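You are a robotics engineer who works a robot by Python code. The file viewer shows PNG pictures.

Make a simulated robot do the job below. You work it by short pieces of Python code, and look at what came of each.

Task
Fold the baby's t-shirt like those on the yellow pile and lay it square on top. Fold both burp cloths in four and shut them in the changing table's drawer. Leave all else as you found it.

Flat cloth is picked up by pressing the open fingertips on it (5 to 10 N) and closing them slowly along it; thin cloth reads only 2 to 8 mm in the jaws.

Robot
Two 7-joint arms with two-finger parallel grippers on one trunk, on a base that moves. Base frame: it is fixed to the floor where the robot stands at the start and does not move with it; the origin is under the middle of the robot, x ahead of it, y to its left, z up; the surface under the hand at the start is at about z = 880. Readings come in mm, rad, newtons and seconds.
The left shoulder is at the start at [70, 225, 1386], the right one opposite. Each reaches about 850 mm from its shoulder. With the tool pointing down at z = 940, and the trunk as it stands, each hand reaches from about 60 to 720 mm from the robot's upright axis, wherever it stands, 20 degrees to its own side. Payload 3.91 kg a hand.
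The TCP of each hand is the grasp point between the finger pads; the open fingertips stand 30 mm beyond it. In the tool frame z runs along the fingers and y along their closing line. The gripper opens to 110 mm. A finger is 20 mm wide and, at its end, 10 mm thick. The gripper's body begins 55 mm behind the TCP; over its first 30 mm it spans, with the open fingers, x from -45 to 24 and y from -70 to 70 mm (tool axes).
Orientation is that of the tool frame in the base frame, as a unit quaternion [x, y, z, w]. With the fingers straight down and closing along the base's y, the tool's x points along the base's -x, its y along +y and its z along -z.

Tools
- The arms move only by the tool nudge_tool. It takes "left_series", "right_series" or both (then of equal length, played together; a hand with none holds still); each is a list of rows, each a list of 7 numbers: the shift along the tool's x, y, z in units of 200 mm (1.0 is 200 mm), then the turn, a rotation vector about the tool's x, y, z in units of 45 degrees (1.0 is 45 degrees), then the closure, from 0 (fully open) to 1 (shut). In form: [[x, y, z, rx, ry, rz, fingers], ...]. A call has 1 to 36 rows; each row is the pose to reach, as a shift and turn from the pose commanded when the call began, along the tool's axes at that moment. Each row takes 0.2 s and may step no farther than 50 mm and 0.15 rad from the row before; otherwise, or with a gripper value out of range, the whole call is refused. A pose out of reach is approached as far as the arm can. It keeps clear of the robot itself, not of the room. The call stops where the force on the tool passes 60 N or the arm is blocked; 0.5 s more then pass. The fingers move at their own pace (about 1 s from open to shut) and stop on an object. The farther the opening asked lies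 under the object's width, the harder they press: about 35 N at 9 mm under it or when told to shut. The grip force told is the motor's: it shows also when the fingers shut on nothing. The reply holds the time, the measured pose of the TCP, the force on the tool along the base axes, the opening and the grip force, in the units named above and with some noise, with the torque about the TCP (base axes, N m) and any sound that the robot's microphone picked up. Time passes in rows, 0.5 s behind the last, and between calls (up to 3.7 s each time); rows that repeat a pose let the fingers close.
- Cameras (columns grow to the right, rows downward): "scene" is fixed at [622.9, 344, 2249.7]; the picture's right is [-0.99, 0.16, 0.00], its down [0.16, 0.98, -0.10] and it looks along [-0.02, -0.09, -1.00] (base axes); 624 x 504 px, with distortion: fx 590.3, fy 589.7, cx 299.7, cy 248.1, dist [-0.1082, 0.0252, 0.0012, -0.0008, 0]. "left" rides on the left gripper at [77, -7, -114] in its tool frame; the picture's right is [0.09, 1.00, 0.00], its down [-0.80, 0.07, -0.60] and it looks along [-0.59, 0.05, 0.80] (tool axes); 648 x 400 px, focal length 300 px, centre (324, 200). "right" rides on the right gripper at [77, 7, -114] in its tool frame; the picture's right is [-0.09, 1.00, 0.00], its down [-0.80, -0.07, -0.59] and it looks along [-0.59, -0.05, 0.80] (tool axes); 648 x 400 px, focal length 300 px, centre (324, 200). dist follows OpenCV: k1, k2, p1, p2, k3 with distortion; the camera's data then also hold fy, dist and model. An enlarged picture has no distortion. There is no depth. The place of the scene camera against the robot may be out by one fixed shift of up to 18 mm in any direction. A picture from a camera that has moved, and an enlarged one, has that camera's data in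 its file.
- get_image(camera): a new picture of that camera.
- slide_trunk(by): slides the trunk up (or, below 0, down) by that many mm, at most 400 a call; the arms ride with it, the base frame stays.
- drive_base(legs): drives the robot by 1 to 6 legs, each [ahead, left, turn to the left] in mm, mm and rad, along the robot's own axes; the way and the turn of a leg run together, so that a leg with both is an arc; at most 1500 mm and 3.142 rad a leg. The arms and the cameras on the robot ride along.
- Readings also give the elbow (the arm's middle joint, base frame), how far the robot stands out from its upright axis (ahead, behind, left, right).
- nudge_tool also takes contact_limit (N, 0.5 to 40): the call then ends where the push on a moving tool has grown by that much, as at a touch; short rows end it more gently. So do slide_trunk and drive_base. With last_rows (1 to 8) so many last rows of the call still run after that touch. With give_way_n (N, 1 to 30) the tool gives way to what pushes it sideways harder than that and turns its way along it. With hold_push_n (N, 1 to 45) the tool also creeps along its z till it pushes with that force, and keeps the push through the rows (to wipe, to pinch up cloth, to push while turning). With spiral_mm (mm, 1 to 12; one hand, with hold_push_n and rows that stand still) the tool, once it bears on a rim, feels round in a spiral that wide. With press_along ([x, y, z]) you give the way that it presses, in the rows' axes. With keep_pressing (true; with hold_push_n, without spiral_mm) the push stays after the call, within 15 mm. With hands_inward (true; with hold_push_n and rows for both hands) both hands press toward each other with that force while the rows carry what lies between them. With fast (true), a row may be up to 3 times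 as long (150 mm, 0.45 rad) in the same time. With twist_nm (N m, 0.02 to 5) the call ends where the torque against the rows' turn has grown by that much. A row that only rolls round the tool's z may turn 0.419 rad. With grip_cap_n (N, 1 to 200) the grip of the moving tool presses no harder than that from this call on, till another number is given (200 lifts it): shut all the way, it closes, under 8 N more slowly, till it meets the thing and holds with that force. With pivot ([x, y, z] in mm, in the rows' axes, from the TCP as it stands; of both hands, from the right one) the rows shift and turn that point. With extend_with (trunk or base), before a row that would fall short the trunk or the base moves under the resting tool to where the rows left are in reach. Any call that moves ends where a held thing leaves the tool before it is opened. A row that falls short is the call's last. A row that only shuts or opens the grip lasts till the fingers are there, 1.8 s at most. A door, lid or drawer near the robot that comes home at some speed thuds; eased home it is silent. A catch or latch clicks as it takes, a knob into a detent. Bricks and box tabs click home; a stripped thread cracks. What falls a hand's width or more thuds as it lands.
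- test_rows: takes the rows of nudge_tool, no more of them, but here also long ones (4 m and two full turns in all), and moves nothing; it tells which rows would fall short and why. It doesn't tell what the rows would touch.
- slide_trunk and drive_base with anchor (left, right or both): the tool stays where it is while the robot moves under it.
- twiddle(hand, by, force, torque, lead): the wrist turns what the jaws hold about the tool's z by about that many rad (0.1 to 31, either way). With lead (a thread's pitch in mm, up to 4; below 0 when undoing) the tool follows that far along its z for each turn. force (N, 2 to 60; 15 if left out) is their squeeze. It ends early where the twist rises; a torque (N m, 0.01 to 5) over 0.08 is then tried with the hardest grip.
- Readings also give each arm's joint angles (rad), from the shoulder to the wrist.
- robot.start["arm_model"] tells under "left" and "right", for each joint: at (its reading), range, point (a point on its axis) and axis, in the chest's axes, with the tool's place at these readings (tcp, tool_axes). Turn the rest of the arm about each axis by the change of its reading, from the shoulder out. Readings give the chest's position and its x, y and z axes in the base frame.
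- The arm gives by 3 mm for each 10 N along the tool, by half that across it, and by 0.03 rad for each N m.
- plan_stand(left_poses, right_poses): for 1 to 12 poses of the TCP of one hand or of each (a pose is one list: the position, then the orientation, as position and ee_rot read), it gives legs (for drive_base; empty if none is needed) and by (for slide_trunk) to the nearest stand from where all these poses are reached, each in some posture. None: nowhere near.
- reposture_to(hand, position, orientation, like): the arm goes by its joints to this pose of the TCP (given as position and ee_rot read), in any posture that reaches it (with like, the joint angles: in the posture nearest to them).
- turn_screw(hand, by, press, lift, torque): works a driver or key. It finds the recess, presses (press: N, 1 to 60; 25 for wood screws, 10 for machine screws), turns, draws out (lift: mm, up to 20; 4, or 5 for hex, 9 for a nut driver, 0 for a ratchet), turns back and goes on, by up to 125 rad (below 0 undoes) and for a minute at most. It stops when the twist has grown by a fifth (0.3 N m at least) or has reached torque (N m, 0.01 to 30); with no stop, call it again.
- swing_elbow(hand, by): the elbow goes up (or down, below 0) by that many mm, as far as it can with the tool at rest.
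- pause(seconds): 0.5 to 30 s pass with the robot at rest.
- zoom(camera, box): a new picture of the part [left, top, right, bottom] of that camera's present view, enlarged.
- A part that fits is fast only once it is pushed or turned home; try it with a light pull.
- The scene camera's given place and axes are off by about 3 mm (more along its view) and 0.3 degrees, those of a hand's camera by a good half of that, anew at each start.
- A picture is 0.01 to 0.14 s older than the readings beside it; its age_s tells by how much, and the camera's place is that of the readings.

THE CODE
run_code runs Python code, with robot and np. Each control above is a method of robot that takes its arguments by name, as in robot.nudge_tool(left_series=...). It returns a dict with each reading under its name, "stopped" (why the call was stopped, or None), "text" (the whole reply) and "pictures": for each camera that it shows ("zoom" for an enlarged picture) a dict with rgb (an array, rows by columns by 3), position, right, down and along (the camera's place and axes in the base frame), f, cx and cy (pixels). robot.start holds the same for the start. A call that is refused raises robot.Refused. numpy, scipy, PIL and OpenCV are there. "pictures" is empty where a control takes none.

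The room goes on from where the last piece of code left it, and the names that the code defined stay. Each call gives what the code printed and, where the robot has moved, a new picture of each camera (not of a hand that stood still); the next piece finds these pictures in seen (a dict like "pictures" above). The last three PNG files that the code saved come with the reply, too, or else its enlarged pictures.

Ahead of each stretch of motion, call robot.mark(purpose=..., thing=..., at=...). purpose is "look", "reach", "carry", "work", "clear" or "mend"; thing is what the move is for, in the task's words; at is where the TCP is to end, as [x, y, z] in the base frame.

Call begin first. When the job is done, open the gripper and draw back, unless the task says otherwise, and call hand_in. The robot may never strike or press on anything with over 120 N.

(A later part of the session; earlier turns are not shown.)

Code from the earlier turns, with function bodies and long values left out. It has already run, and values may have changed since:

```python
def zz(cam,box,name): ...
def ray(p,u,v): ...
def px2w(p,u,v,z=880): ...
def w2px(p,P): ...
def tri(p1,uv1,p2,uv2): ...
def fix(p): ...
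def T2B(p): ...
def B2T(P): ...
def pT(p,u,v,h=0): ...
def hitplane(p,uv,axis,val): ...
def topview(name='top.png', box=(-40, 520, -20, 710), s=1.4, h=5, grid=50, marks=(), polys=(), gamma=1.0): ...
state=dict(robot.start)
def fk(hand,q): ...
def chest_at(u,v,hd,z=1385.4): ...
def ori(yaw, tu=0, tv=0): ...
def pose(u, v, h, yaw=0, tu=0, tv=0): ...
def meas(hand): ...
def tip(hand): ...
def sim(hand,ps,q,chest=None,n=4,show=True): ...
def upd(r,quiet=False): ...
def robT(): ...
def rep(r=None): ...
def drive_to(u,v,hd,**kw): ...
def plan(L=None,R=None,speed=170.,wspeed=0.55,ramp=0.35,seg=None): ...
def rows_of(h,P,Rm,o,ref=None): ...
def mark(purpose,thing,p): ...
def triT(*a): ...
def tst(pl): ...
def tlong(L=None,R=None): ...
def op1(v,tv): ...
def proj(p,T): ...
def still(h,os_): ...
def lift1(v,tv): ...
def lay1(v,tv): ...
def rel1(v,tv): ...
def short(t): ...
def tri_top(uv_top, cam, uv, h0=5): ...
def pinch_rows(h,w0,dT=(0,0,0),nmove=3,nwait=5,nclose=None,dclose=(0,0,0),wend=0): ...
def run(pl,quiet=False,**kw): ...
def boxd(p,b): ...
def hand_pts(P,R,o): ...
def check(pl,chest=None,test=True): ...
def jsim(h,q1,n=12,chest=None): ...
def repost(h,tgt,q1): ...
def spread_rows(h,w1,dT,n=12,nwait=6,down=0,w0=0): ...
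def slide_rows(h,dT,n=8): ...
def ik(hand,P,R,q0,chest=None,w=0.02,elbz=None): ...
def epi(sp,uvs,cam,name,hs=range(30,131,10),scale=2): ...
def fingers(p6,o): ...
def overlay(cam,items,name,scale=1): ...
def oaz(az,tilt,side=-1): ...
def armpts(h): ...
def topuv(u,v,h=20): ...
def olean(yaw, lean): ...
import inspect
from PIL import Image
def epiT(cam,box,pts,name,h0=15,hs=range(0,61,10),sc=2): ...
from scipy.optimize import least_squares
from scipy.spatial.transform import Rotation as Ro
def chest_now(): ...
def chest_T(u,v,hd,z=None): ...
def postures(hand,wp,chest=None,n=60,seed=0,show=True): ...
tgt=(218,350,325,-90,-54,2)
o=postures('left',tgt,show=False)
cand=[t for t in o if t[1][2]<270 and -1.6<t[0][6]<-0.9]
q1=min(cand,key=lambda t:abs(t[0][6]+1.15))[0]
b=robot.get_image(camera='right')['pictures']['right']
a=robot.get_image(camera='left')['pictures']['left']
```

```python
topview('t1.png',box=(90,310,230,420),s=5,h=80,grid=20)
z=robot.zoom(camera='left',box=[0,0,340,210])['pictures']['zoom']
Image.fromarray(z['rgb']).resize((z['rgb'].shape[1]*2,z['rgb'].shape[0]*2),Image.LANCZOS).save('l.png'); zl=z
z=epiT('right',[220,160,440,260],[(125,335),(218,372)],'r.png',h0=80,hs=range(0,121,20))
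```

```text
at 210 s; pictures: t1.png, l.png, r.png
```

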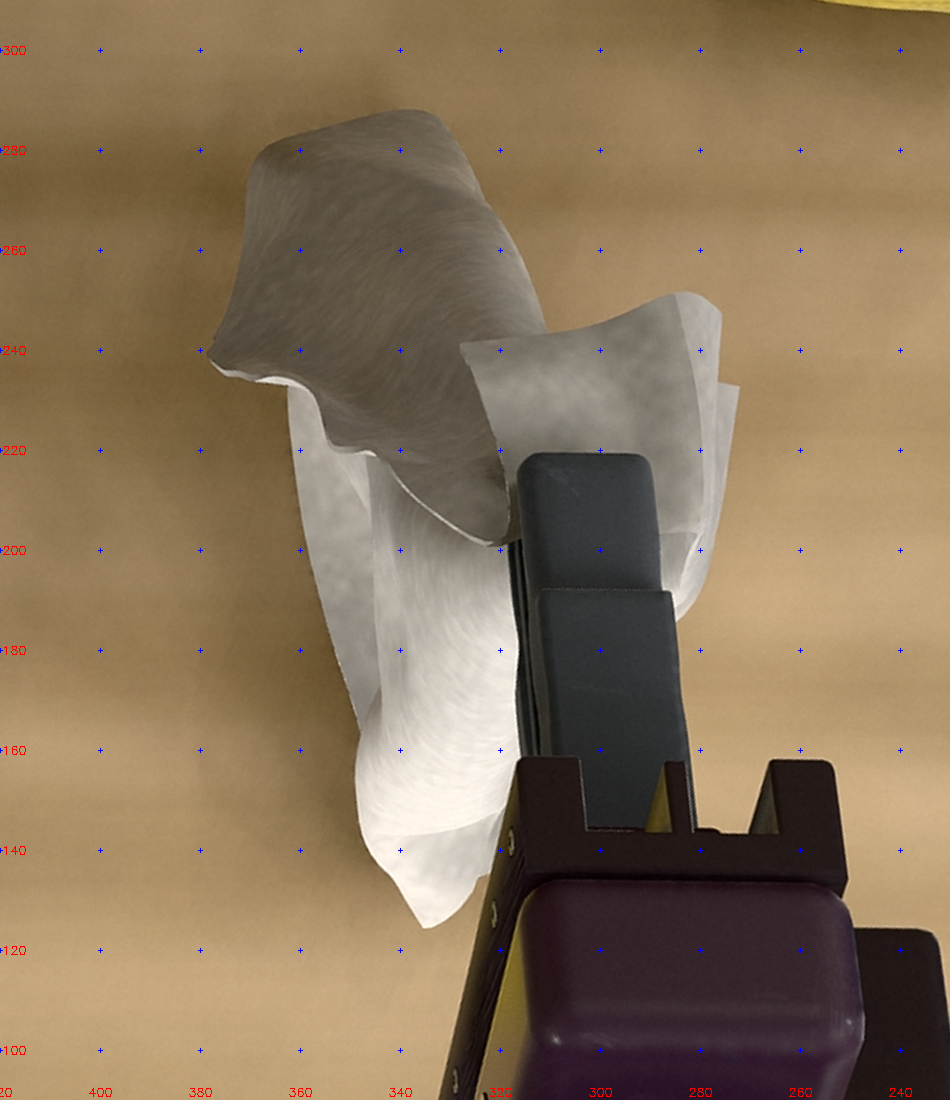

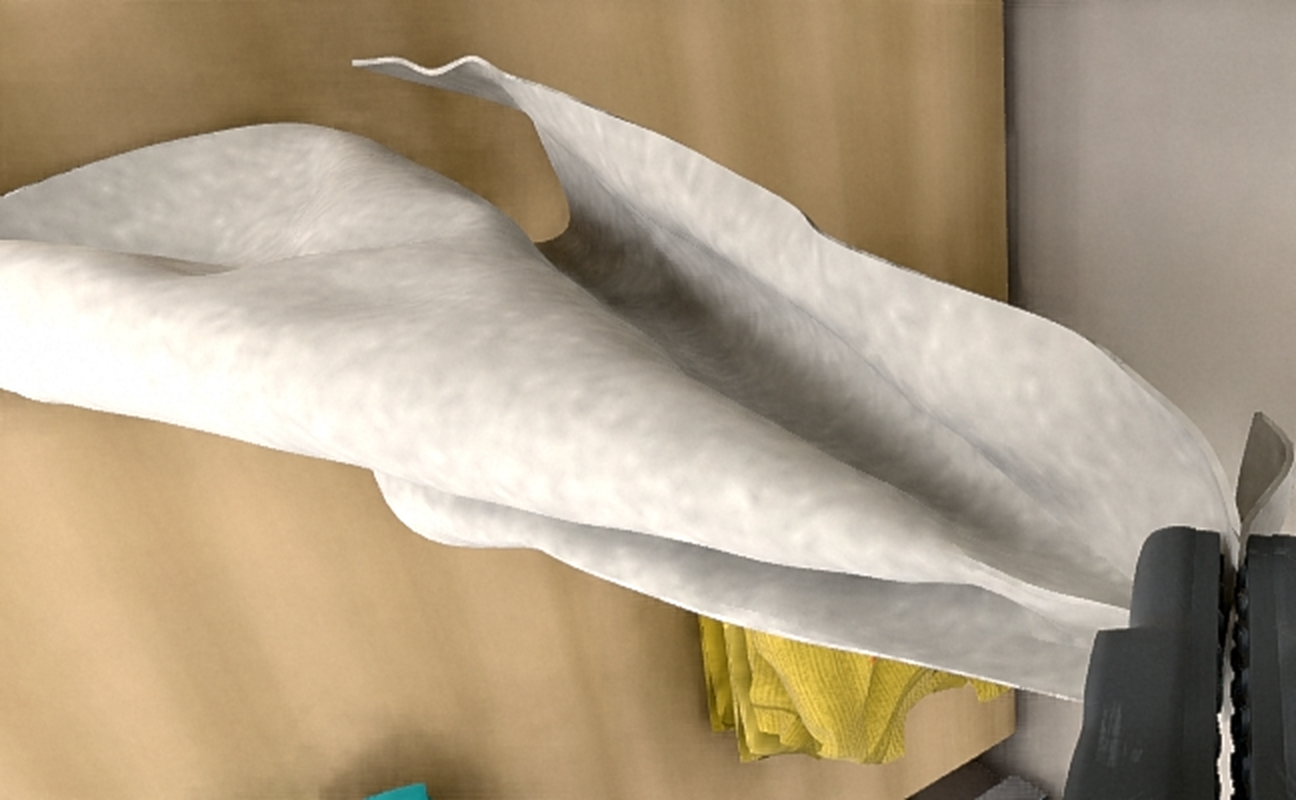

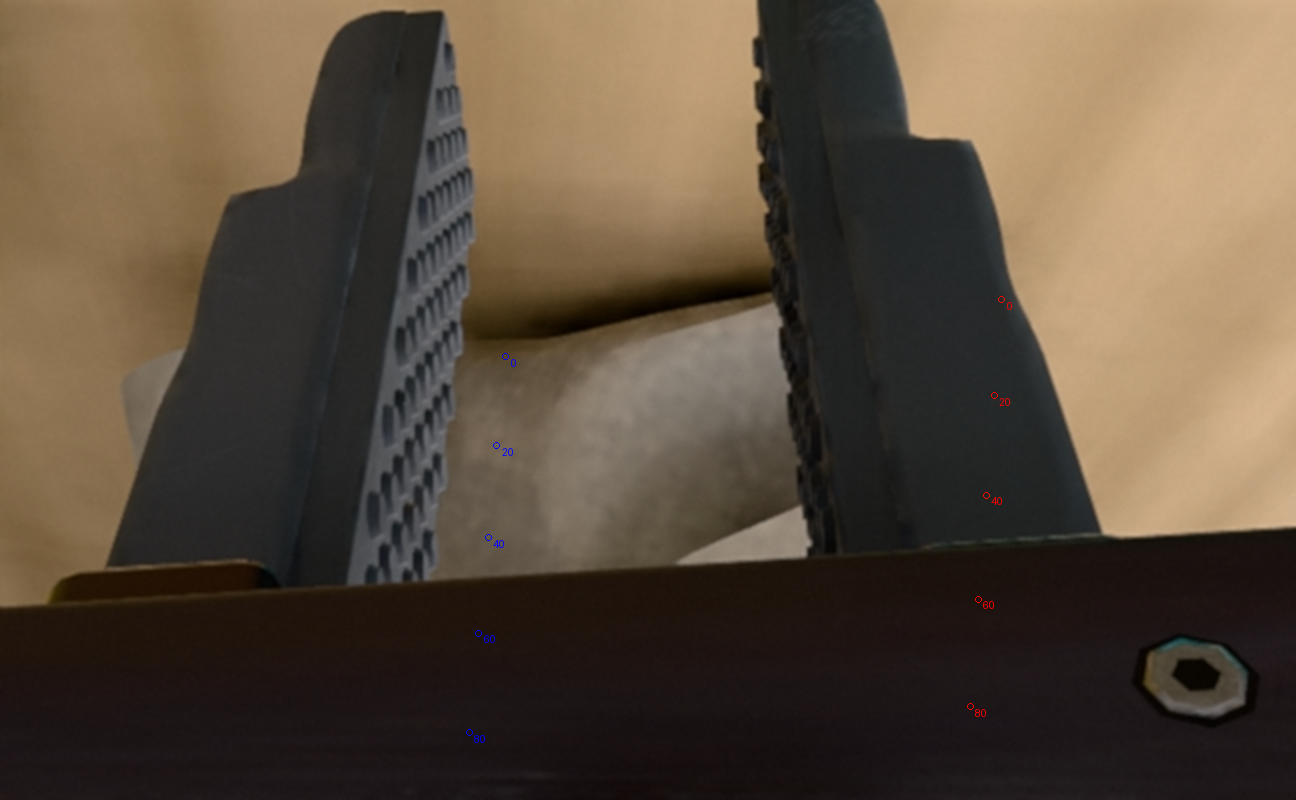

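```python
Cs=np.array([252.78,545.08,1371.7])
def rayT(pic,x,y):
    c=B2T(np.array(pic['position'])); 
    p=pT(pic,x,y,0); p2=pT(pic,x,y,1.0)
    d=np.array(pic['along'])+np.array(pic['right'])*(x-pic['cx'])/pic['f']+np.array(pic['down'])*(y-pic['cy'])/pic['f']
    d=B2T(np.array(pic['position'])+d)-c
    return c,d/np.linalg.norm(d)
def tri2(r1,r2):
    (c1,d1),(c2,d2)=r1,r2
    t=np.linalg.lstsq(np.c_[d1,-d2],c2-c1,rcond=None)[0]
    a=c1+d1*t[0]; b=c2+d2*t[1]
    return (a+b)/2, np.linalg.norm(a-b)
def sray(u,v,h):
    d=np.array([u,v,h])-Cs; return Cs,d/np.linalg.norm(d)
print('B',tri2(sray(239,378.5,80),rayT(zl,353/2,62/2)))
z=epiT('left',[0,0,340,210],[(233,272),(125,335),(247,276),(288,338),(190,283)],'l.png',h0=80,hs=range(0,321,40))
topview('t1.png',box=(170,270,250,320),s=12,h=80,grid=10)
```

```text
B (array([238.31, 370.39,  31.34]), np.float64(3.652651362374453))
at 210 s; pictures: l.png, t1.png
```

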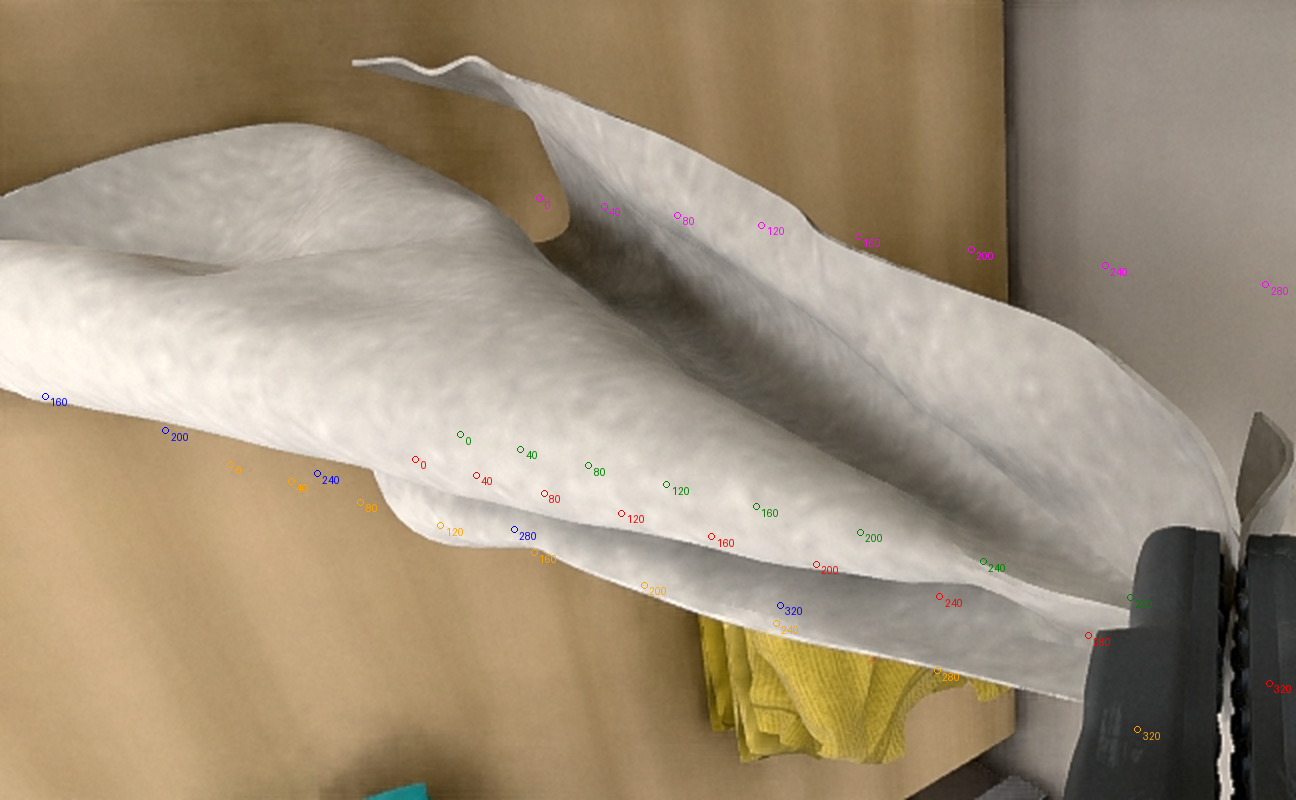

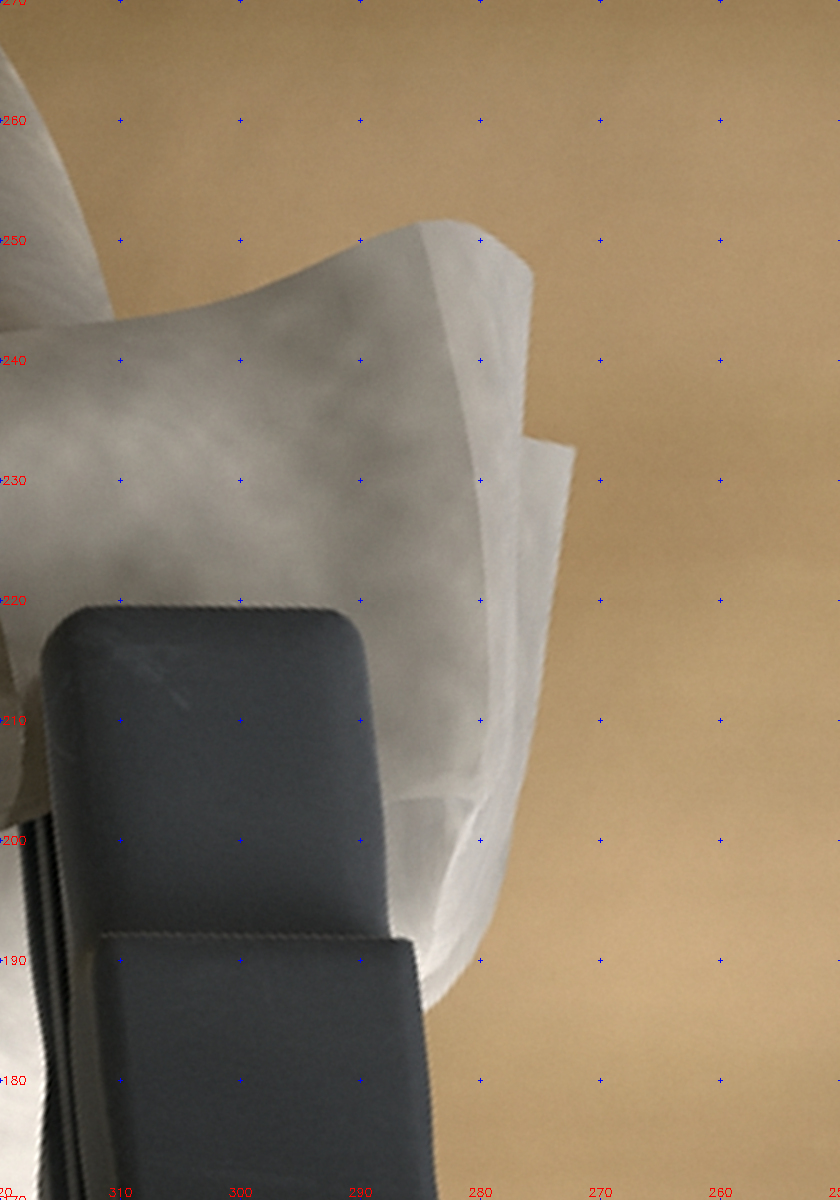

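```python
z=robot.zoom(camera='right',box=[220,160,440,260])['pictures']['zoom']
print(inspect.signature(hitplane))
for v in (262,275):
    print(v,[np.round(hitplane(z,(x/2,y/2),1,v)) for x,y in [(680,565),(800,508)]])
print([np.round(pT(z,x/2,y/2,2)) for x,y in [(470,340),(560,335),(770,292),(180,350),(122,380)]])
import dis
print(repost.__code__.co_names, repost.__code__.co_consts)
L=[(205,415,240,-90,-50,4,0)]
pl=plan(L=L,speed=110); check(pl)
o=postures('left',L[0])
```

```text
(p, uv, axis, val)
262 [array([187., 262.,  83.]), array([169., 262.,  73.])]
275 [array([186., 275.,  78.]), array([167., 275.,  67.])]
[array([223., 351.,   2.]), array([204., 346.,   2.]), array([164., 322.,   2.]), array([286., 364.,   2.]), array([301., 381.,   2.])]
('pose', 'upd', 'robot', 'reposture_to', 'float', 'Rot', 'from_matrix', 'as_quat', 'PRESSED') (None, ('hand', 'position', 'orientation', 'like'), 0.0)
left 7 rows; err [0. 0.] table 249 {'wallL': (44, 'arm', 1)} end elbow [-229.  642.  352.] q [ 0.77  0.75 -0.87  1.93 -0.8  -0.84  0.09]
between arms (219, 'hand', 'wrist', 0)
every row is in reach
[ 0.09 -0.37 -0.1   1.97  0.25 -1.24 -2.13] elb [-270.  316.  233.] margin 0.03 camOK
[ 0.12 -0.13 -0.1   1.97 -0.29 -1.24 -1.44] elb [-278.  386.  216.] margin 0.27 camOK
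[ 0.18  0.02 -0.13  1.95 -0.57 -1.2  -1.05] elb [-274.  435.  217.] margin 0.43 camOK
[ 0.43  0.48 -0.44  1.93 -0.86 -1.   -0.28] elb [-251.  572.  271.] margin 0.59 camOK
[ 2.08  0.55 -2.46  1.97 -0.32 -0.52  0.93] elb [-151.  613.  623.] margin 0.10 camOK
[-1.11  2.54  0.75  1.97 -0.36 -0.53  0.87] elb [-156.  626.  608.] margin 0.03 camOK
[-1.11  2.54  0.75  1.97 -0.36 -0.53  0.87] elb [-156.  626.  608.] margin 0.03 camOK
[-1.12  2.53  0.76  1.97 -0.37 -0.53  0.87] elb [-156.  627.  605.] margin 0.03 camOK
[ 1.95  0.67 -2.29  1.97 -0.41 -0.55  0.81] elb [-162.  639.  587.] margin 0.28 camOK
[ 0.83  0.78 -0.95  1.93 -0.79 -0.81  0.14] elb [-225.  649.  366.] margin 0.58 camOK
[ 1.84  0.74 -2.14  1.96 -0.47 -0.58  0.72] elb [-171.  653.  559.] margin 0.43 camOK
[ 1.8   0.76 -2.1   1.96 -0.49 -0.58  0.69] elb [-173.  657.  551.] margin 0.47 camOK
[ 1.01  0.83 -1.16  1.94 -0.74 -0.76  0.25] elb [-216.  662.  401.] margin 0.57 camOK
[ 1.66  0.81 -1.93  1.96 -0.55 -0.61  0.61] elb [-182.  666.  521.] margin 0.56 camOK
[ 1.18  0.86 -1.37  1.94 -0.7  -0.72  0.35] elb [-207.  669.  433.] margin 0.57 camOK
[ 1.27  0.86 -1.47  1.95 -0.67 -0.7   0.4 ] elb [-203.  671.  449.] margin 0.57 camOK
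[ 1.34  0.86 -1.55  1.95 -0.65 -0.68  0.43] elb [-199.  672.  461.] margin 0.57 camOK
at 210 s; pictures: scene, 507_zoom.png
```

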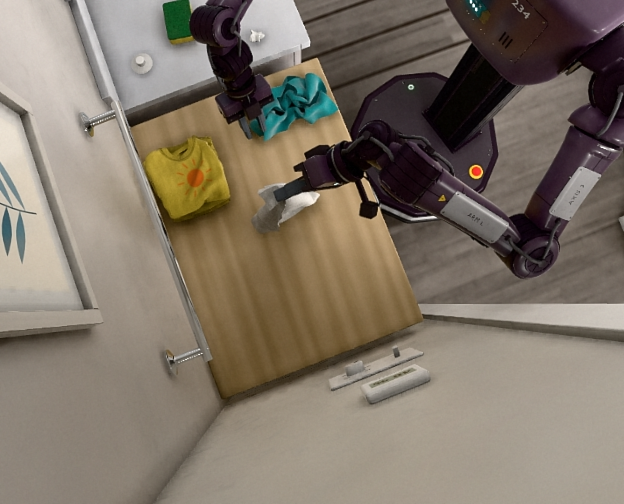

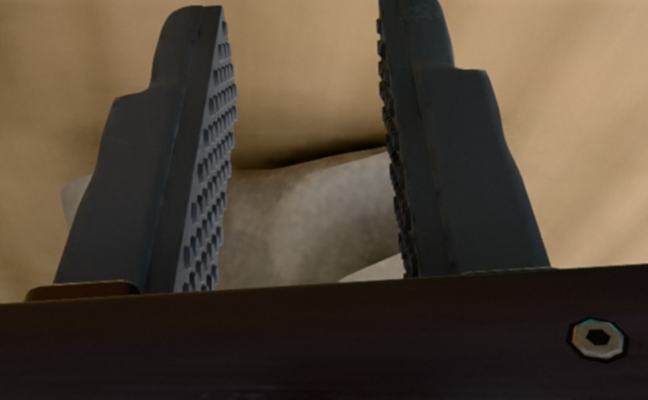

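```python
def R2o(R,g=None):
    best=None
    for y0 in ([g[0]] if g is not None else [-170,-90,0,90,170]):
        s=least_squares(lambda o:Ro.from_matrix(pose(0,0,0,*o)[1].T@R).as_rotvec(),[y0]+(list(g[1:]) if g is not None else [0.,0.]))
        if best is None or s.cost<best.cost: best=s
    assert best.cost<1e-6,best.cost
    return tuple(np.round(best.x,2))
def rotz(o,deg):
    R=pose(0,0,0,*o)[1]
    return R2o(Ro.from_euler('z',deg,degrees=True).as_matrix()@R,(o[0]+deg,0.,0.))
o0=(-91,-54,3)
for th in (-55,-70):
  for tl in (-54,-65):
    o1=rotz((-90,tl,0),th); print(th,tl,o1)
    oo=postures('left',(200,320,405)+o1,n=30)
```

```text
-55 -54 (np.float64(-145.0), np.float64(-30.97), np.float64(44.23))
[ 1.07  0.48 -0.53  1.63 -1.44 -0.12 -0.4 ] elb [-137.  599.  394.] margin 0.03 camOK
[ 1.07  0.48 -0.53  1.63 -1.44 -0.12 -0.4 ] elb [-137.  599.  394.] margin 0.03 camOK
[-0.79  2.54  0.69  1.8   0.    0.43  0.35] elb [-198.  615.  676.] margin 0.03 camOK
[-0.79  2.53  0.69  1.8  -0.01  0.43  0.35] elb [-198.  616.  675.] margin 0.03 camOK
[ 1.15  0.58 -0.69  1.66 -1.31 -0.02 -0.35] elb [-147.  621.  417.] margin 0.15 camOK
[ 2.32  0.64 -2.4   1.8  -0.06  0.42  0.32] elb [-198.  622.  668.] margin 0.17 camOK
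[ 1.16  0.59 -0.71  1.66 -1.3  -0.01 -0.35] elb [-148.  624.  420.] margin 0.17 camOK
[-0.89  2.45  0.85  1.8  -0.17  0.42  0.25] elb [-198.  634.  650.] margin 0.11 camOK
[ 2.19  0.72 -2.19  1.8  -0.26  0.41  0.2 ] elb [-197.  642.  636.] margin 0.37 camOK
[-0.96  2.41  0.96  1.79 -0.27  0.41  0.2 ] elb [-197.  643.  634.] margin 0.15 camOK
[-0.96  2.41  0.97  1.79 -0.27  0.41  0.2 ] elb [-197.  643.  633.] margin 0.15 camOK
[-1.12  2.36  1.19  1.78 -0.45  0.38  0.09] elb [-194.  656.  600.] margin 0.03 camOK
[ 1.45  0.76 -1.17  1.72 -0.98  0.2  -0.2 ] elb [-171.  658.  489.] margin 0.48 camOK
[ 1.49  0.77 -1.22  1.73 -0.95  0.21 -0.18] elb [-173.  659.  496.] margin 0.52 camOK
[ 1.52  0.78 -1.27  1.73 -0.92  0.23 -0.16] elb [-174.  661.  503.] margin 0.55 camOK
[ 1.62  0.8  -1.4   1.74 -0.83  0.27 -0.12] elb [-179.  664.  522.] margin 0.63 camOK
[ 1.82  0.81 -1.67  1.77 -0.65  0.33 -0.02] elb [-187.  664.  560.] margin 0.75 camOK
-55 -65 (np.float64(-145.0), np.float64(-37.28), np.float64(53.24))
[ 0.82  0.36 -0.25  1.68 -1.44 -0.2  -0.57] elb [-155.  565.  330.] margin 0.03 camOK
[ 0.86  0.47 -0.37  1.7  -1.32 -0.11 -0.53] elb [-165.  591.  346.] margin 0.14 camOK
[-0.83  2.5   0.58  1.84  0.28  0.33  0.33] elb [-199.  626.  662.] margin 0.07 camOK
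[ 0.96  0.64 -0.6   1.74 -1.13  0.03 -0.44] elb [-180.  630.  381.] margin 0.34 camOK
[ 2.3   0.66 -2.54  1.84  0.25  0.34  0.31] elb [-200.  630.  658.] margin 0.03 camOK
[ 0.98  0.65 -0.63  1.75 -1.11  0.05 -0.43] elb [-181.  633.  384.] margin 0.36 camOK
[-0.88  2.44  0.68  1.84  0.18  0.34  0.27] elb [-202.  639.  647.] margin 0.13 camOK
[ 2.16  0.78 -2.31  1.84  0.04  0.35  0.19] elb [-206.  654.  622.] margin 0.25 camOK
[-1.01  2.34  0.88  1.84 -0.    0.35  0.17] elb [-207.  658.  615.] margin 0.14 camOK
[-1.08  2.31  0.98  1.84 -0.09  0.35  0.13] elb [-208.  665.  600.] margin 0.07 camOK
[ 2.06  0.84 -2.15  1.84 -0.09  0.35  0.12] elb [-209.  665.  599.] margin 0.41 camOK
[-1.09  2.3   0.99  1.84 -0.09  0.35  0.12] elb [-209.  665.  598.] margin 0.07 camOK
[ 1.23  0.83 -1.03  1.79 -0.81  0.2  -0.28] elb [-197.  667.  446.] margin 0.65 camOK
[-1.12  2.29  1.04  1.84 -0.13  0.35  0.1 ] elb [-209.  668.  591.] margin 0.03 camOK
[ 1.3   0.86 -1.13  1.8  -0.75  0.22 -0.24] elb [-200.  672.  461.] margin 0.71 camOK
[ 1.33  0.87 -1.18  1.8  -0.72  0.23 -0.23] elb [-201.  674.  468.] margin 0.71 camOK
[ 1.37  0.88 -1.22  1.81 -0.69  0.24 -0.21] elb [-202.  675.  474.] margin 0.71 camOK
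[ 1.56  0.91 -1.48  1.82 -0.53  0.29 -0.12] elb [-207.  680.  509.] margin 0.69 camOK
-70 -54 (np.float64(-160.0), np.float64(-18.47), np.float64(50.74))
[ 2.3   0.51 -2.54  1.61  0.22  0.72  0.29] elb [-173.  597.  674.] margin 0.03 camOK
[ 1.25  0.5  -0.74  1.39 -1.44  0.2  -0.66] elb [-124.  607.  438.] margin 0.03 camOK
[ 1.25  0.5  -0.74  1.39 -1.44  0.2  -0.66] elb [-124.  607.  438.] margin 0.03 camOK
[ 1.28  0.53 -0.8   1.41 -1.39  0.24 -0.65] elb [-128.  612.  446.] margin 0.07 camOK
[-0.94  2.54  0.8   1.61 -0.03  0.73  0.14] elb [-176.  619.  649.] margin 0.03 camOK
[-0.94  2.54  0.8   1.61 -0.03  0.73  0.14] elb [-176.  619.  649.] margin 0.03 camOK
[-0.98  2.5   0.89  1.61 -0.13  0.73  0.08] elb [-176.  626.  638.] margin 0.06 camOK
[-1.02  2.48  0.97  1.61 -0.22  0.72  0.02] elb [-176.  632.  627.] margin 0.09 camOK
[ 2.11  0.67 -2.16  1.61 -0.24  0.72  0.01] elb [-176.  633.  625.] margin 0.41 camOK
[-1.12  2.44  1.13  1.6  -0.4   0.7  -0.08] elb [-174.  641.  606.] margin 0.03 camOK
[-1.12  2.44  1.13  1.6  -0.4   0.7  -0.08] elb [-174.  641.  606.] margin 0.03 camOK
[ 1.51  0.67 -1.22  1.49 -1.08  0.47 -0.49] elb [-148.  641.  502.] margin 0.39 camOK
[ 1.52  0.68 -1.23  1.49 -1.07  0.48 -0.48] elb [-149.  642.  503.] margin 0.39 camOK
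[ 1.66  0.71 -1.45  1.53 -0.9   0.56 -0.38] elb [-157.  648.  532.] margin 0.56 camOK
[ 1.87  0.72 -1.78  1.57 -0.62  0.66 -0.21] elb [-169.  648.  576.] margin 0.78 camOK
[ 1.67  0.71 -1.46  1.53 -0.89  0.57 -0.38] elb [-158.  648.  534.] margin 0.58 camOK
-70 -65 (np.float64(-160.0), np.float64(-22.23), np.float64(61.08))
[ 1.04  0.45 -0.49  1.42 -1.44  0.16 -0.77] elb [-138.  593.  384.] margin 0.03 camOK
[ 1.1   0.55 -0.65  1.46 -1.31  0.28 -0.71] elb [-147.  615.  403.] margin 0.16 camOK
[ 1.11  0.56 -0.67  1.46 -1.29  0.29 -0.7 ] elb [-148.  617.  406.] margin 0.17 camOK
[ 2.2   0.59 -2.54  1.62  0.41  0.67  0.29] elb [-172.  618.  645.] margin 0.03 camOK
[-0.96  2.54  0.64  1.62  0.37  0.68  0.27] elb [-174.  622.  641.] margin 0.03 camOK
[ 2.16  0.64 -2.44  1.62  0.3   0.69  0.22] elb [-176.  629.  633.] margin 0.12 camOK
[-1.    2.49  0.72  1.62  0.27  0.69  0.2 ] elb [-177.  631.  630.] margin 0.07 camOK
[-1.09  2.42  0.91  1.63  0.05  0.7   0.07] elb [-183.  647.  605.] margin 0.06 camOK
[-1.12  2.4   0.96  1.63  0.    0.7   0.04] elb [-183.  650.  599.] margin 0.03 camOK
[-1.12  2.4   0.96  1.63 -0.    0.7   0.04] elb [-183.  650.  599.] margin 0.03 camOK
[-1.12  2.4   0.96  1.63 -0.    0.7   0.04] elb [-183.  650.  599.] margin 0.03 camOK
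[ 1.36  0.75 -1.15  1.55 -0.91  0.53 -0.5 ] elb [-170.  655.  468.] margin 0.56 camOK
[ 1.41  0.77 -1.22  1.56 -0.85  0.55 -0.46] elb [-172.  658.  478.] margin 0.62 camOK
[ 1.9   0.79 -1.97  1.63 -0.2   0.69 -0.08] elb [-185.  659.  573.] margin 0.59 camOK
[ 1.47  0.79 -1.32  1.57 -0.76  0.58 -0.41] elb [-175.  661.  491.] margin 0.70 camOK
[ 1.5   0.79 -1.37  1.58 -0.73  0.6  -0.39] elb [-177.  662.  497.] margin 0.74 camOK
[ 1.63  0.81 -1.57  1.6  -0.56  0.64 -0.29] elb [-181.  665.  522.] margin 0.90 camOK
at 210 s; pictures: none, as the robot has not moved
```

```python
for th,tl,p in ((-45,-54,(190,260,410)),(-55,-54,(190,255,410))):
    o1=rotz((-90,tl,0),th); print(th,tl,o1)
    oo=postures('left',p+o1,n=24)
    pl=plan(L=[p+o1+(0,)],speed=130); check(pl)
oR=rotz((90,0,-68),12); print(oR)
oo=postures('right',(148,200,175)+oR,n=24)
pl=plan(R=[(175,110,165)+oR+(50,)],speed=130); check(pl)
```

```text
-45 -54 (np.float64(-135.0), np.float64(-38.18), np.float64(38.18))
[ 2.51  0.38 -2.53  1.94  0.07  0.12  0.69] elb [-193.  554.  728.] margin 0.04 camOK
[ 1.03  0.34 -0.55  1.8  -1.44 -0.43 -0.12] elb [-120.  565.  375.] margin 0.03 camOK
[ 1.03  0.34 -0.55  1.8  -1.44 -0.43 -0.12] elb [-120.  565.  375.] margin 0.03 camOK
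[ 1.15  0.48 -0.75  1.83 -1.27 -0.3  -0.05] elb [-129.  600.  411.] margin 0.19 camOK
[ 1.16  0.49 -0.77  1.83 -1.26 -0.29 -0.04] elb [-130.  602.  414.] margin 0.21 camOK
[ 2.32  0.56 -2.25  1.94 -0.21  0.11  0.53] elb [-185.  604.  678.] margin 0.32 camOK
[-0.9   2.54  0.99  1.94 -0.3   0.1   0.48] elb [-182.  616.  660.] margin 0.03 camOK
[-0.9   2.54  0.99  1.94 -0.3   0.1   0.48] elb [-182.  616.  660.] margin 0.03 camOK
[-0.9   2.54  0.99  1.94 -0.3   0.1   0.48] elb [-182.  616.  660.] margin 0.03 camOK
[ 1.33  0.61 -1.    1.86 -1.09 -0.18  0.04] elb [-140.  628.  458.] margin 0.38 camOK
[-1.09  2.46  1.23  1.93 -0.49  0.07  0.37] elb [-174.  636.  616.] margin 0.06 camOK
[ 1.46  0.66 -1.17  1.88 -0.98 -0.11  0.1 ] elb [-147.  639.  488.] margin 0.49 camOK
left 9 rows; err [0. 0.] table 331 {'wallL': (21, 'arm', 8)} end elbow [-133.  612.  428.] q [ 1.21  0.54 -0.84  1.84 -1.2  -0.25 -0.02]
between arms (217, 'hand', 'wrist', 0)
every row is in reach
-55 -54 (np.float64(-145.0), np.float64(-30.97), np.float64(44.23))
[ 1.07  0.35 -0.57  1.69 -1.44 -0.25 -0.29] elb [-116.  567.  386.] margin 0.03 camOK
[ 1.07  0.35 -0.57  1.69 -1.44 -0.25 -0.29] elb [-116.  567.  386.] margin 0.03 camOK
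[ 1.18  0.47 -0.76  1.73 -1.28 -0.13 -0.23] elb [-125.  598.  417.] margin 0.18 camOK
[ 1.18  0.48 -0.76  1.73 -1.28 -0.13 -0.23] elb [-125.  598.  417.] margin 0.19 camOK
[ 2.27  0.57 -2.24  1.85 -0.15  0.3   0.38] elb [-178.  608.  667.] margin 0.32 camOK
[-0.94  2.54  0.99  1.85 -0.24  0.29  0.33] elb [-175.  618.  650.] margin 0.03 camOK
[-0.94  2.54  0.99  1.85 -0.24  0.29  0.33] elb [-175.  618.  650.] margin 0.03 camOK
[-0.94  2.54  0.99  1.85 -0.24  0.29  0.33] elb [-175.  618.  650.] margin 0.03 camOK
[ 1.33  0.58 -0.98  1.76 -1.11 -0.01 -0.15] elb [-135.  623.  456.] margin 0.36 camOK
[-1.08  2.48  1.19  1.84 -0.41  0.27  0.24] elb [-170.  632.  618.] margin 0.07 camOK
[ 1.5   0.66 -1.23  1.79 -0.93  0.09 -0.05] elb [-145.  639.  499.] margin 0.53 camOK
[ 1.57  0.68 -1.32  1.8  -0.87  0.12 -0.02] elb [-149.  642.  514.] margin 0.60 camOK
left 11 rows; err [0. 0.] table 330 {'wallL': (22, 'arm', 10)} end elbow [-130.  611.  434.] q [ 1.24  0.53 -0.85  1.74 -1.2  -0.07 -0.19]
between arms (217, 'hand', 'wrist', 0)
every row is in reach
(np.float64(102.0), np.float64(14.14), np.float64(-66.51))
[ 0.88  1.02 -1.26  1.57 -0.65  0.7   0.62] elb [ -30. -226.  402.] margin 0.81 camOK
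[ 0.55  0.85 -0.69  1.49 -1.1   0.52  0.37] elb [ -53. -202.  339.] margin 0.37 camOK
[ 1.65  0.9  -2.48  1.61  0.32  0.76  1.21] elb [  23. -193.  507.] margin 0.09 camOK
[ 1.68  0.87 -2.54  1.6   0.39  0.75  1.25] elb [  27. -187.  512.] margin 0.03 camOK
[ 0.46  0.72 -0.45  1.44 -1.3   0.38  0.26] elb [ -63. -178.  308.] margin 0.16 camOK
[ 0.42  0.62 -0.29  1.4  -1.44  0.27  0.2 ] elb [ -69. -156.  288.] margin 0.03 camOK
right 9 rows; err [0. 0.] table 143 {} end elbow [ -46. -223.  372.] q [ 0.67  0.97 -0.82  1.29 -1.2   0.75  0.17]
between arms (223, 'hand', 'wrist', 0)
every row is in reach
at 210 s; pictures: scene
```

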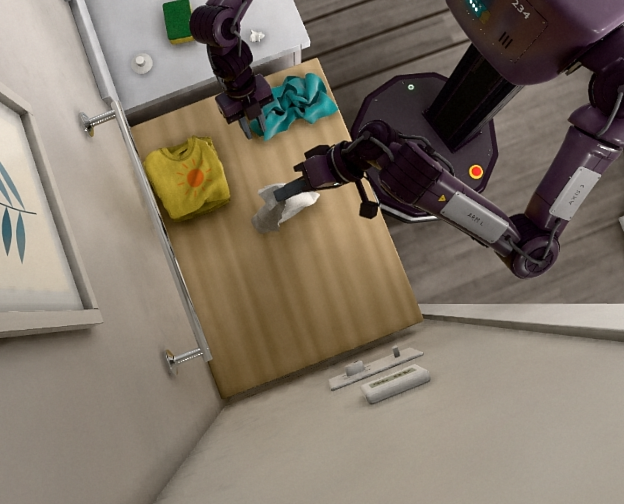

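```python
o1=rotz((-90,-54,0),-58)
mark('work','white burp cloth',(218,278,325,-91,-54,3,0))
r=drive_to(-362,106,14.8)
rep()
L=[(205,277,385)+rotz((-90,-54,0),-22)+(0,),(195,275,412)+o1+(0,)]
oR=rotz((90,0,-66),8)
Rr=[(190,85,125)+rotz((90,0,-46),10)+(38,),(165,105,170)+oR+(50,)]
pl=plan(L=L,R=Rr,speed=110,wspeed=0.45); print(check(pl))
```

```text
leg [-23.84 -68.33] -0.0007237359774856838
  > stops so far: 1
left tip [212.8 273.4 325.4] yaw -91 tu -54 tv 3 open 2.1 grip 34.7 F [-0.8 -1.2 -0.1] elb [-163.  517.  354.] q [ 0.92  0.47 -0.8   1.93 -1.2  -1.07  0.38]
right tip [200.1  74.4  79.1] yaw 101 tu -0 tv -26 open 25.8 grip 0.1 F [-0.  -0.5  0. ] elb [ -23. -238.  352.] q [ 0.77  0.75 -0.86  1.41 -1.26 -0.2   0.43]
t 211.7 robot [-362.3  103.    14.8] chest z 1386.4
left tip [212.8 273.4 325.4] yaw -91 tu -54 tv 3 open 2.1 grip 34.7 F [-0.8 -1.2 -0.1] elb [-163.  517.  354.] q [ 0.92  0.47 -0.8   1.93 -1.2  -1.07  0.38]
right tip [200.1  74.4  79.1] yaw 101 tu -0 tv -26 open 25.8 grip 0.1 F [-0.  -0.5  0. ] elb [ -23. -238.  352.] q [ 0.77  0.75 -0.86  1.41 -1.26 -0.2   0.43]
t 211.7 robot [-362.3  103.    14.8] chest z 1386.4
left 13 rows; err [0. 0.] table 333 {'wallL': (69, 'arm', 12)} end elbow [-171.  574.  459.] q [ 1.3   0.72 -0.89  1.61 -1.2   0.2  -0.39]
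right 13 rows; err [0. 0.] table 143 {} end elbow [ -59. -287.  348.] q [ 0.57  0.9  -0.71  1.48 -1.05  0.52  0.41]
between arms (225, 'hand', 'wrist', 0)
every row is in reach
True
at 212 s; pictures: scene, right, left
```

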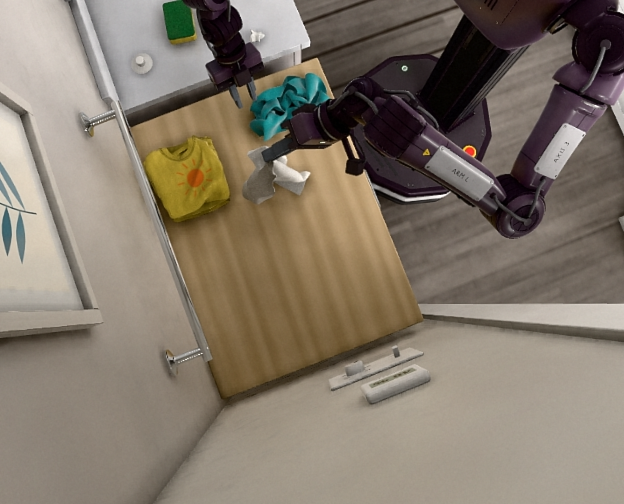

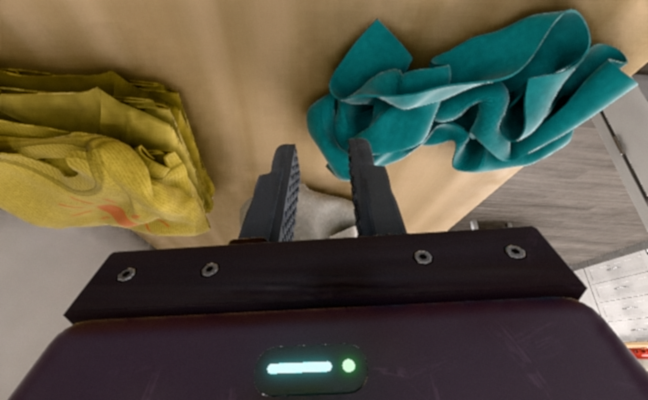

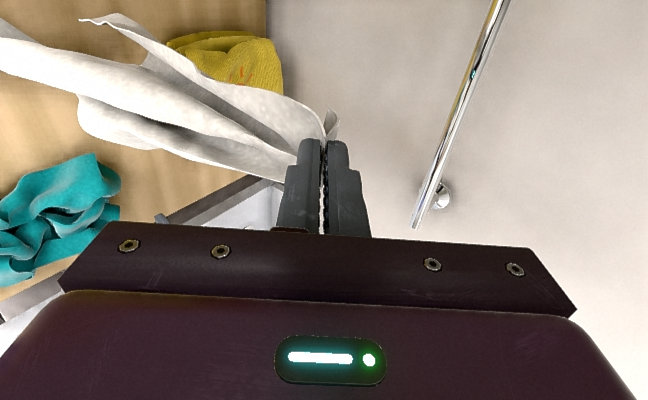

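```python
PR_teal=robot.zoom(camera='right',box=[290,0,648,200])['pictures']['zoom']
mark('reach','white burp cloth',Rr[-1])
r=run(pl)
```

```text
> left joints allow a turn about the tool's z of: [2.793, -3.491]
  > right joints allow a turn about the tool's z of: [2.793, -4.189]
  > stops so far: 1
left tip [195.1 277.7 411.8] yaw -148 tu -36 tv 50 open 2.1 grip 35.1 F [ 0.9 -2.7  0.1] elb [-172.  576.  451.] q [ 1.27  0.7  -0.85  1.62 -1.23  0.18 -0.39]
right tip [164.9 106.3 170.2] yaw 98 tu 18 tv -66 open 50.8 grip 0.0 F [ 0.4  0.6 -0.3] elb [ -67. -281.  345.] q [ 0.54  0.88 -0.65  1.48 -1.09  0.5   0.38]
t 219.9 robot [-362.3  103.4   14.9] chest z 1386.6
at 220 s; pictures: scene, right, left, 517_zoom.png
```

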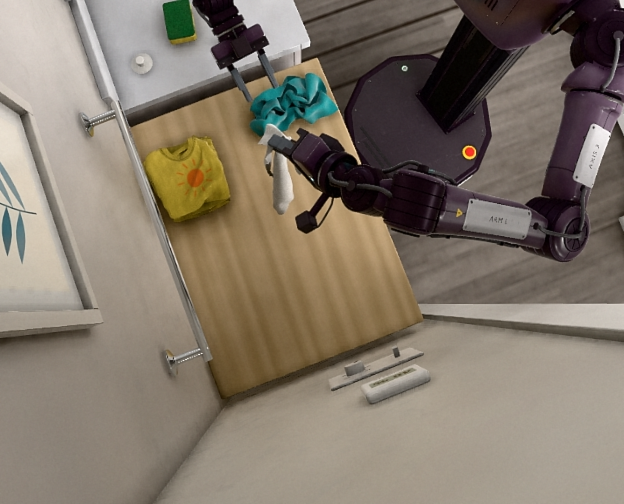

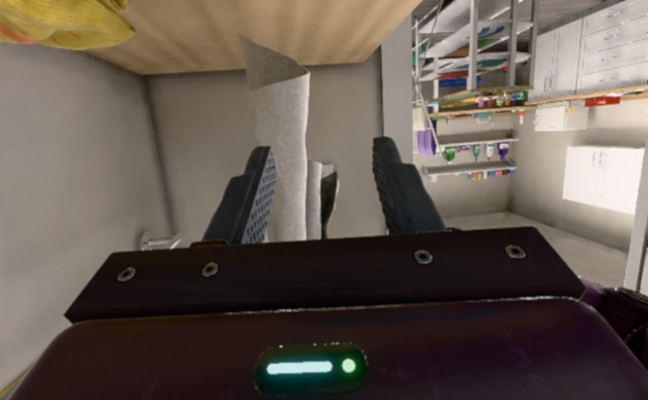

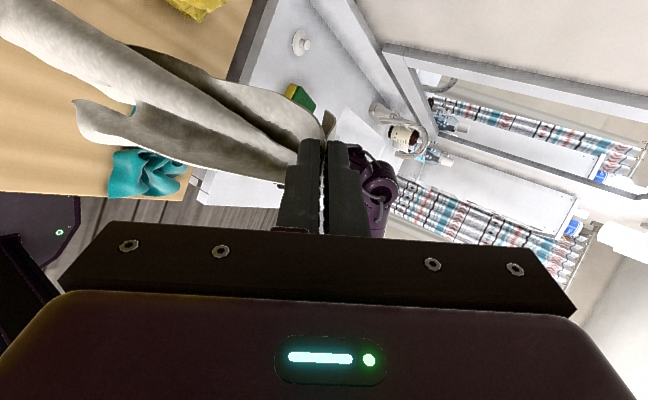

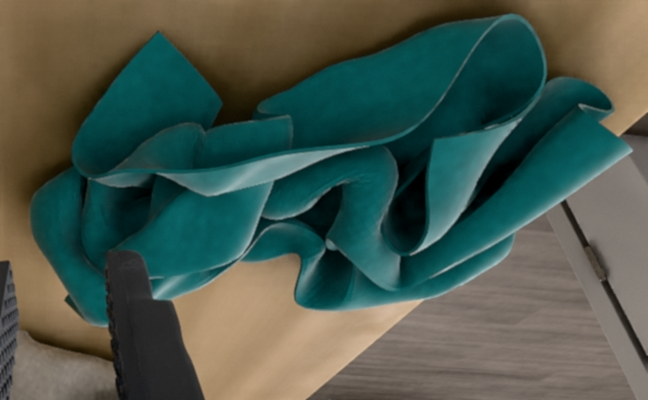

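```python
def big(cam,box,name,sc=2,flip=False):
    z=robot.zoom(camera=cam,box=box)['pictures']['zoom']
    if cam=='scene': z=fix(z)
    im=Image.fromarray(z['rgb']).resize((z['rgb'].shape[1]*sc,z['rgb'].shape[0]*sc),Image.LANCZOS)
    im.save(name); return z
zr=big('right',[140,20,480,250],'r.png')
zl=big('left',[0,0,340,210],'l.png')
topview('t1.png',box=(110,290,170,400),s=5,h=150,grid=20)
```

```text
at 221 s; pictures: r.png, l.png, t1.png
```

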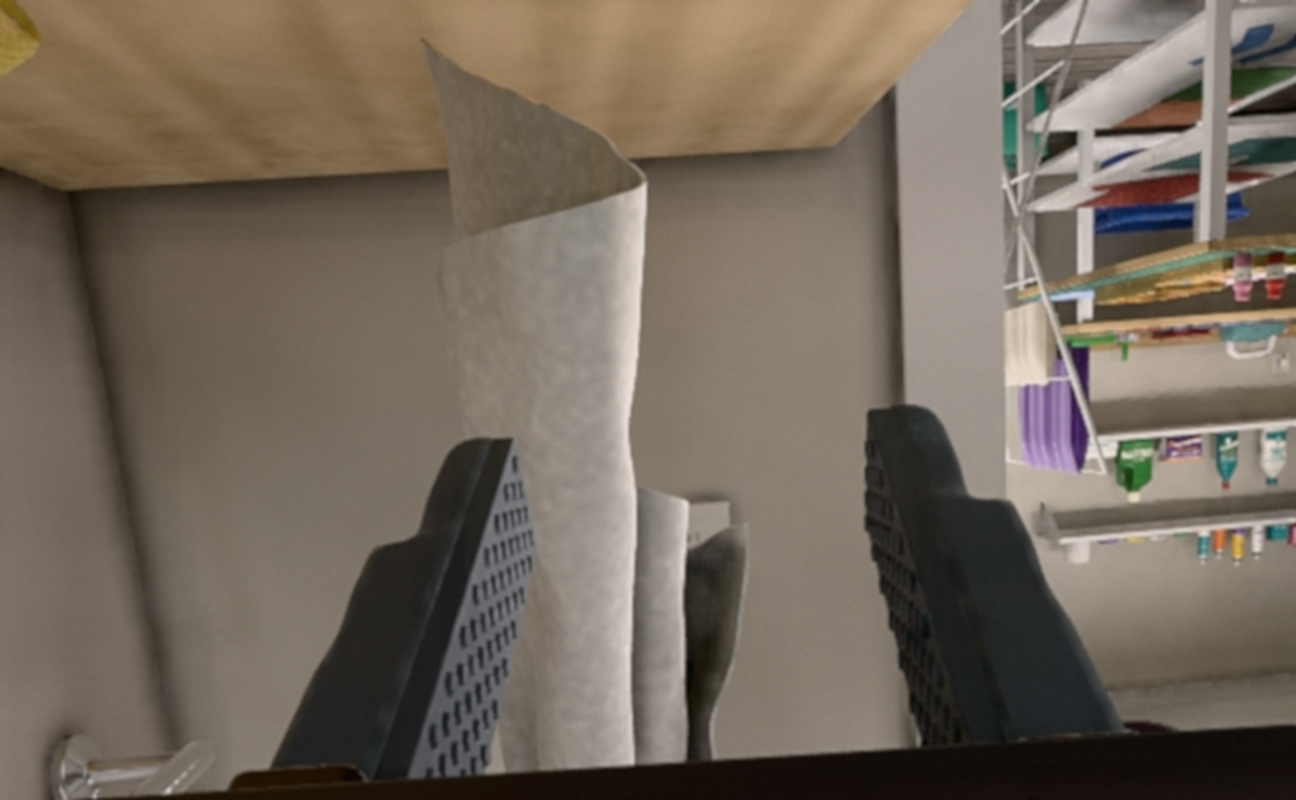

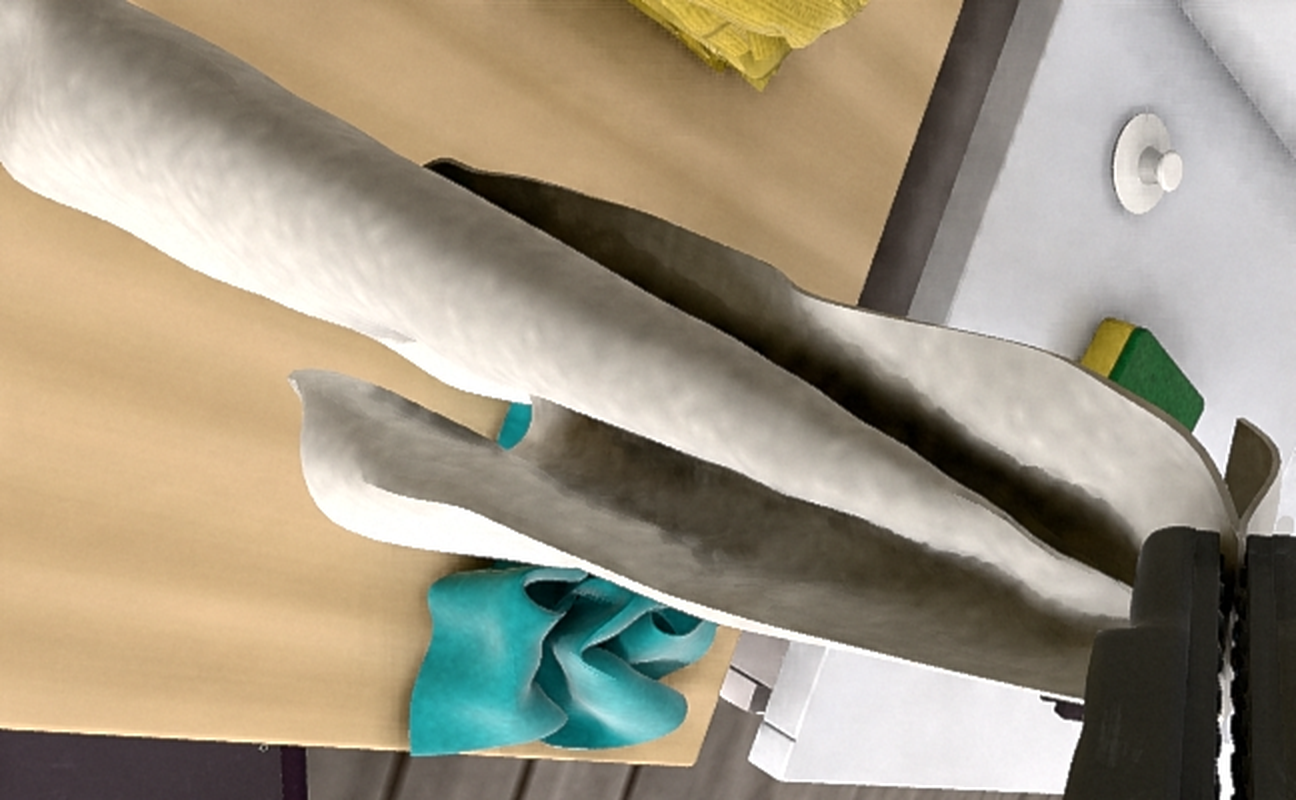

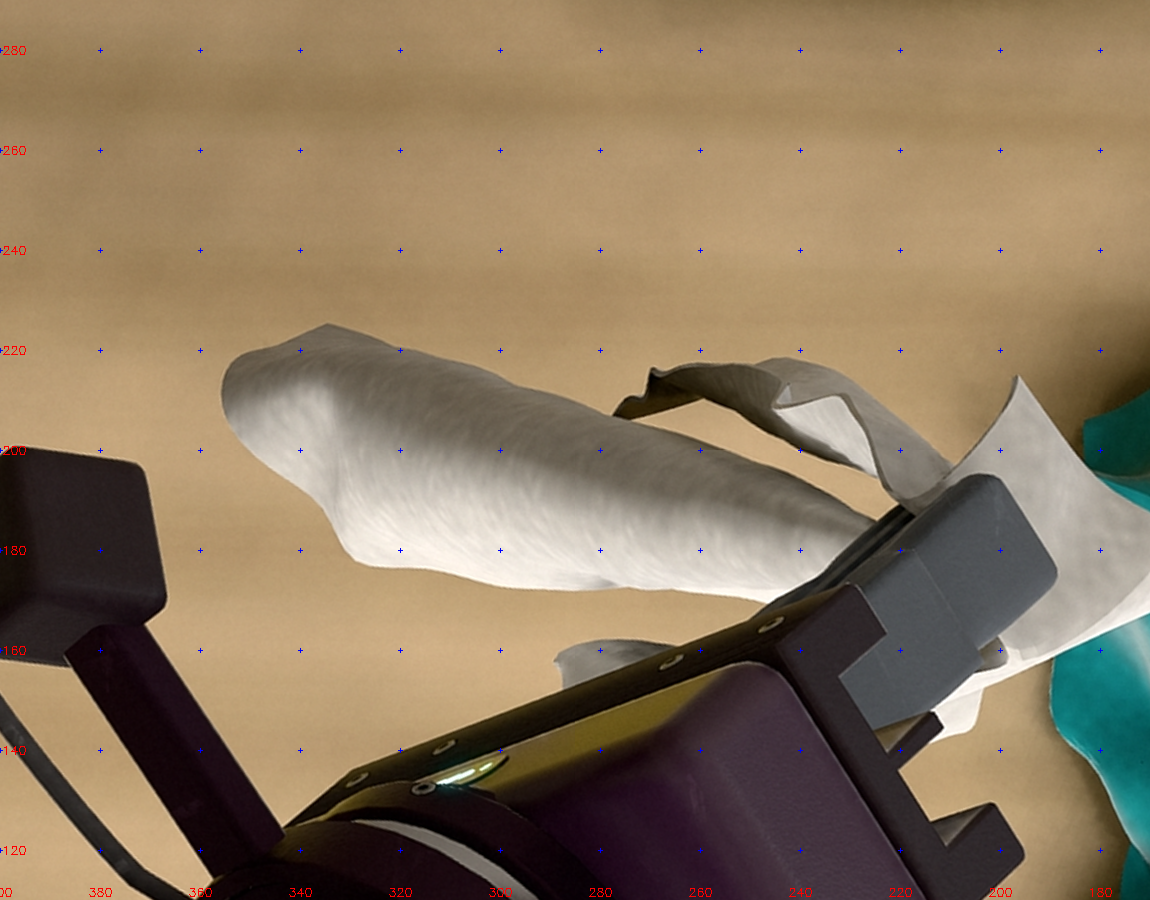

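```python
Rr_={'D':(425,40),'rollL':(447,245),'rollR':(645,182),'p2a':(640,487),'p2b':(688,502),'dark':(745,525),'dark2':(690,548)}
Ss={'a':(158,289),'b':(143,206),'B':(207,278),'c':(225,334),'d':(212,356),'e':(177,327),'f':(218,242)}
Ls={'l1':(292,378),'l2':(430,162),'l3':(505,447),'l4':(535,398),'l5':(330,520)}
for k,p in Rr_.items():
    for s,q in Ss.items():
        P,m=tri2(rayT(zr,p[0]/2,p[1]/2),sray(q[0],q[1],150))
        if m<9: print(k,s,P.round(0),round(m,1))
    for s,q in Ls.items():
        P,m=tri2(rayT(zr,p[0]/2,p[1]/2),rayT(zl,q[0]/2,q[1]/2))
        if m<9: print(k,s,P.round(0),round(m,1))
for k,p in Ls.items():
    for s,q in Ss.items():
        P,m=tri2(rayT(zl,p[0]/2,p[1]/2),sray(q[0],q[1],150))
        if m<6: print(k,s,P.round(0),round(m,1))
topview('t1.png',box=(110,230,130,300),s=7,h=150,grid=20)
zr2=big('right',[270,130,400,240],'r.png')
```

```text
D c [221. 315.  40.] 2.5
D f [213. 222.  69.] 5.4
D l2 [215. 227.  68.] 8.1
rollL c [223. 326. 100.] 1.7
rollL f [215. 233. 114.] 4.7
rollL l2 [215. 248. 112.] 2.7
rollR a [155. 277.  94.] 2.9
rollR l4 [163. 200. 108.] 2.2
p2a a [163. 297. 186.] 4.6
p2a l1 [162. 295. 186.] 7.5
p2a l4 [169. 242. 181.] 2.6
p2b l1 [154. 296. 191.] 9.0
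p2b l3 [155. 249. 187.] 2.9
dark b [144. 217. 191.] 4.6
dark l5 [132. 287. 200.] 0.0
dark2 l3 [156. 257. 202.] 5.0
l1 a [161. 299. 199.] 2.2
l2 B [210. 291. 209.] 2.1
l2 f [218. 219.  53.] 5.0
l3 a [172. 324. 319.] 2.6
l4 e [191. 373. 407.] 4.2
at 221 s; pictures: t1.png, r.png
```

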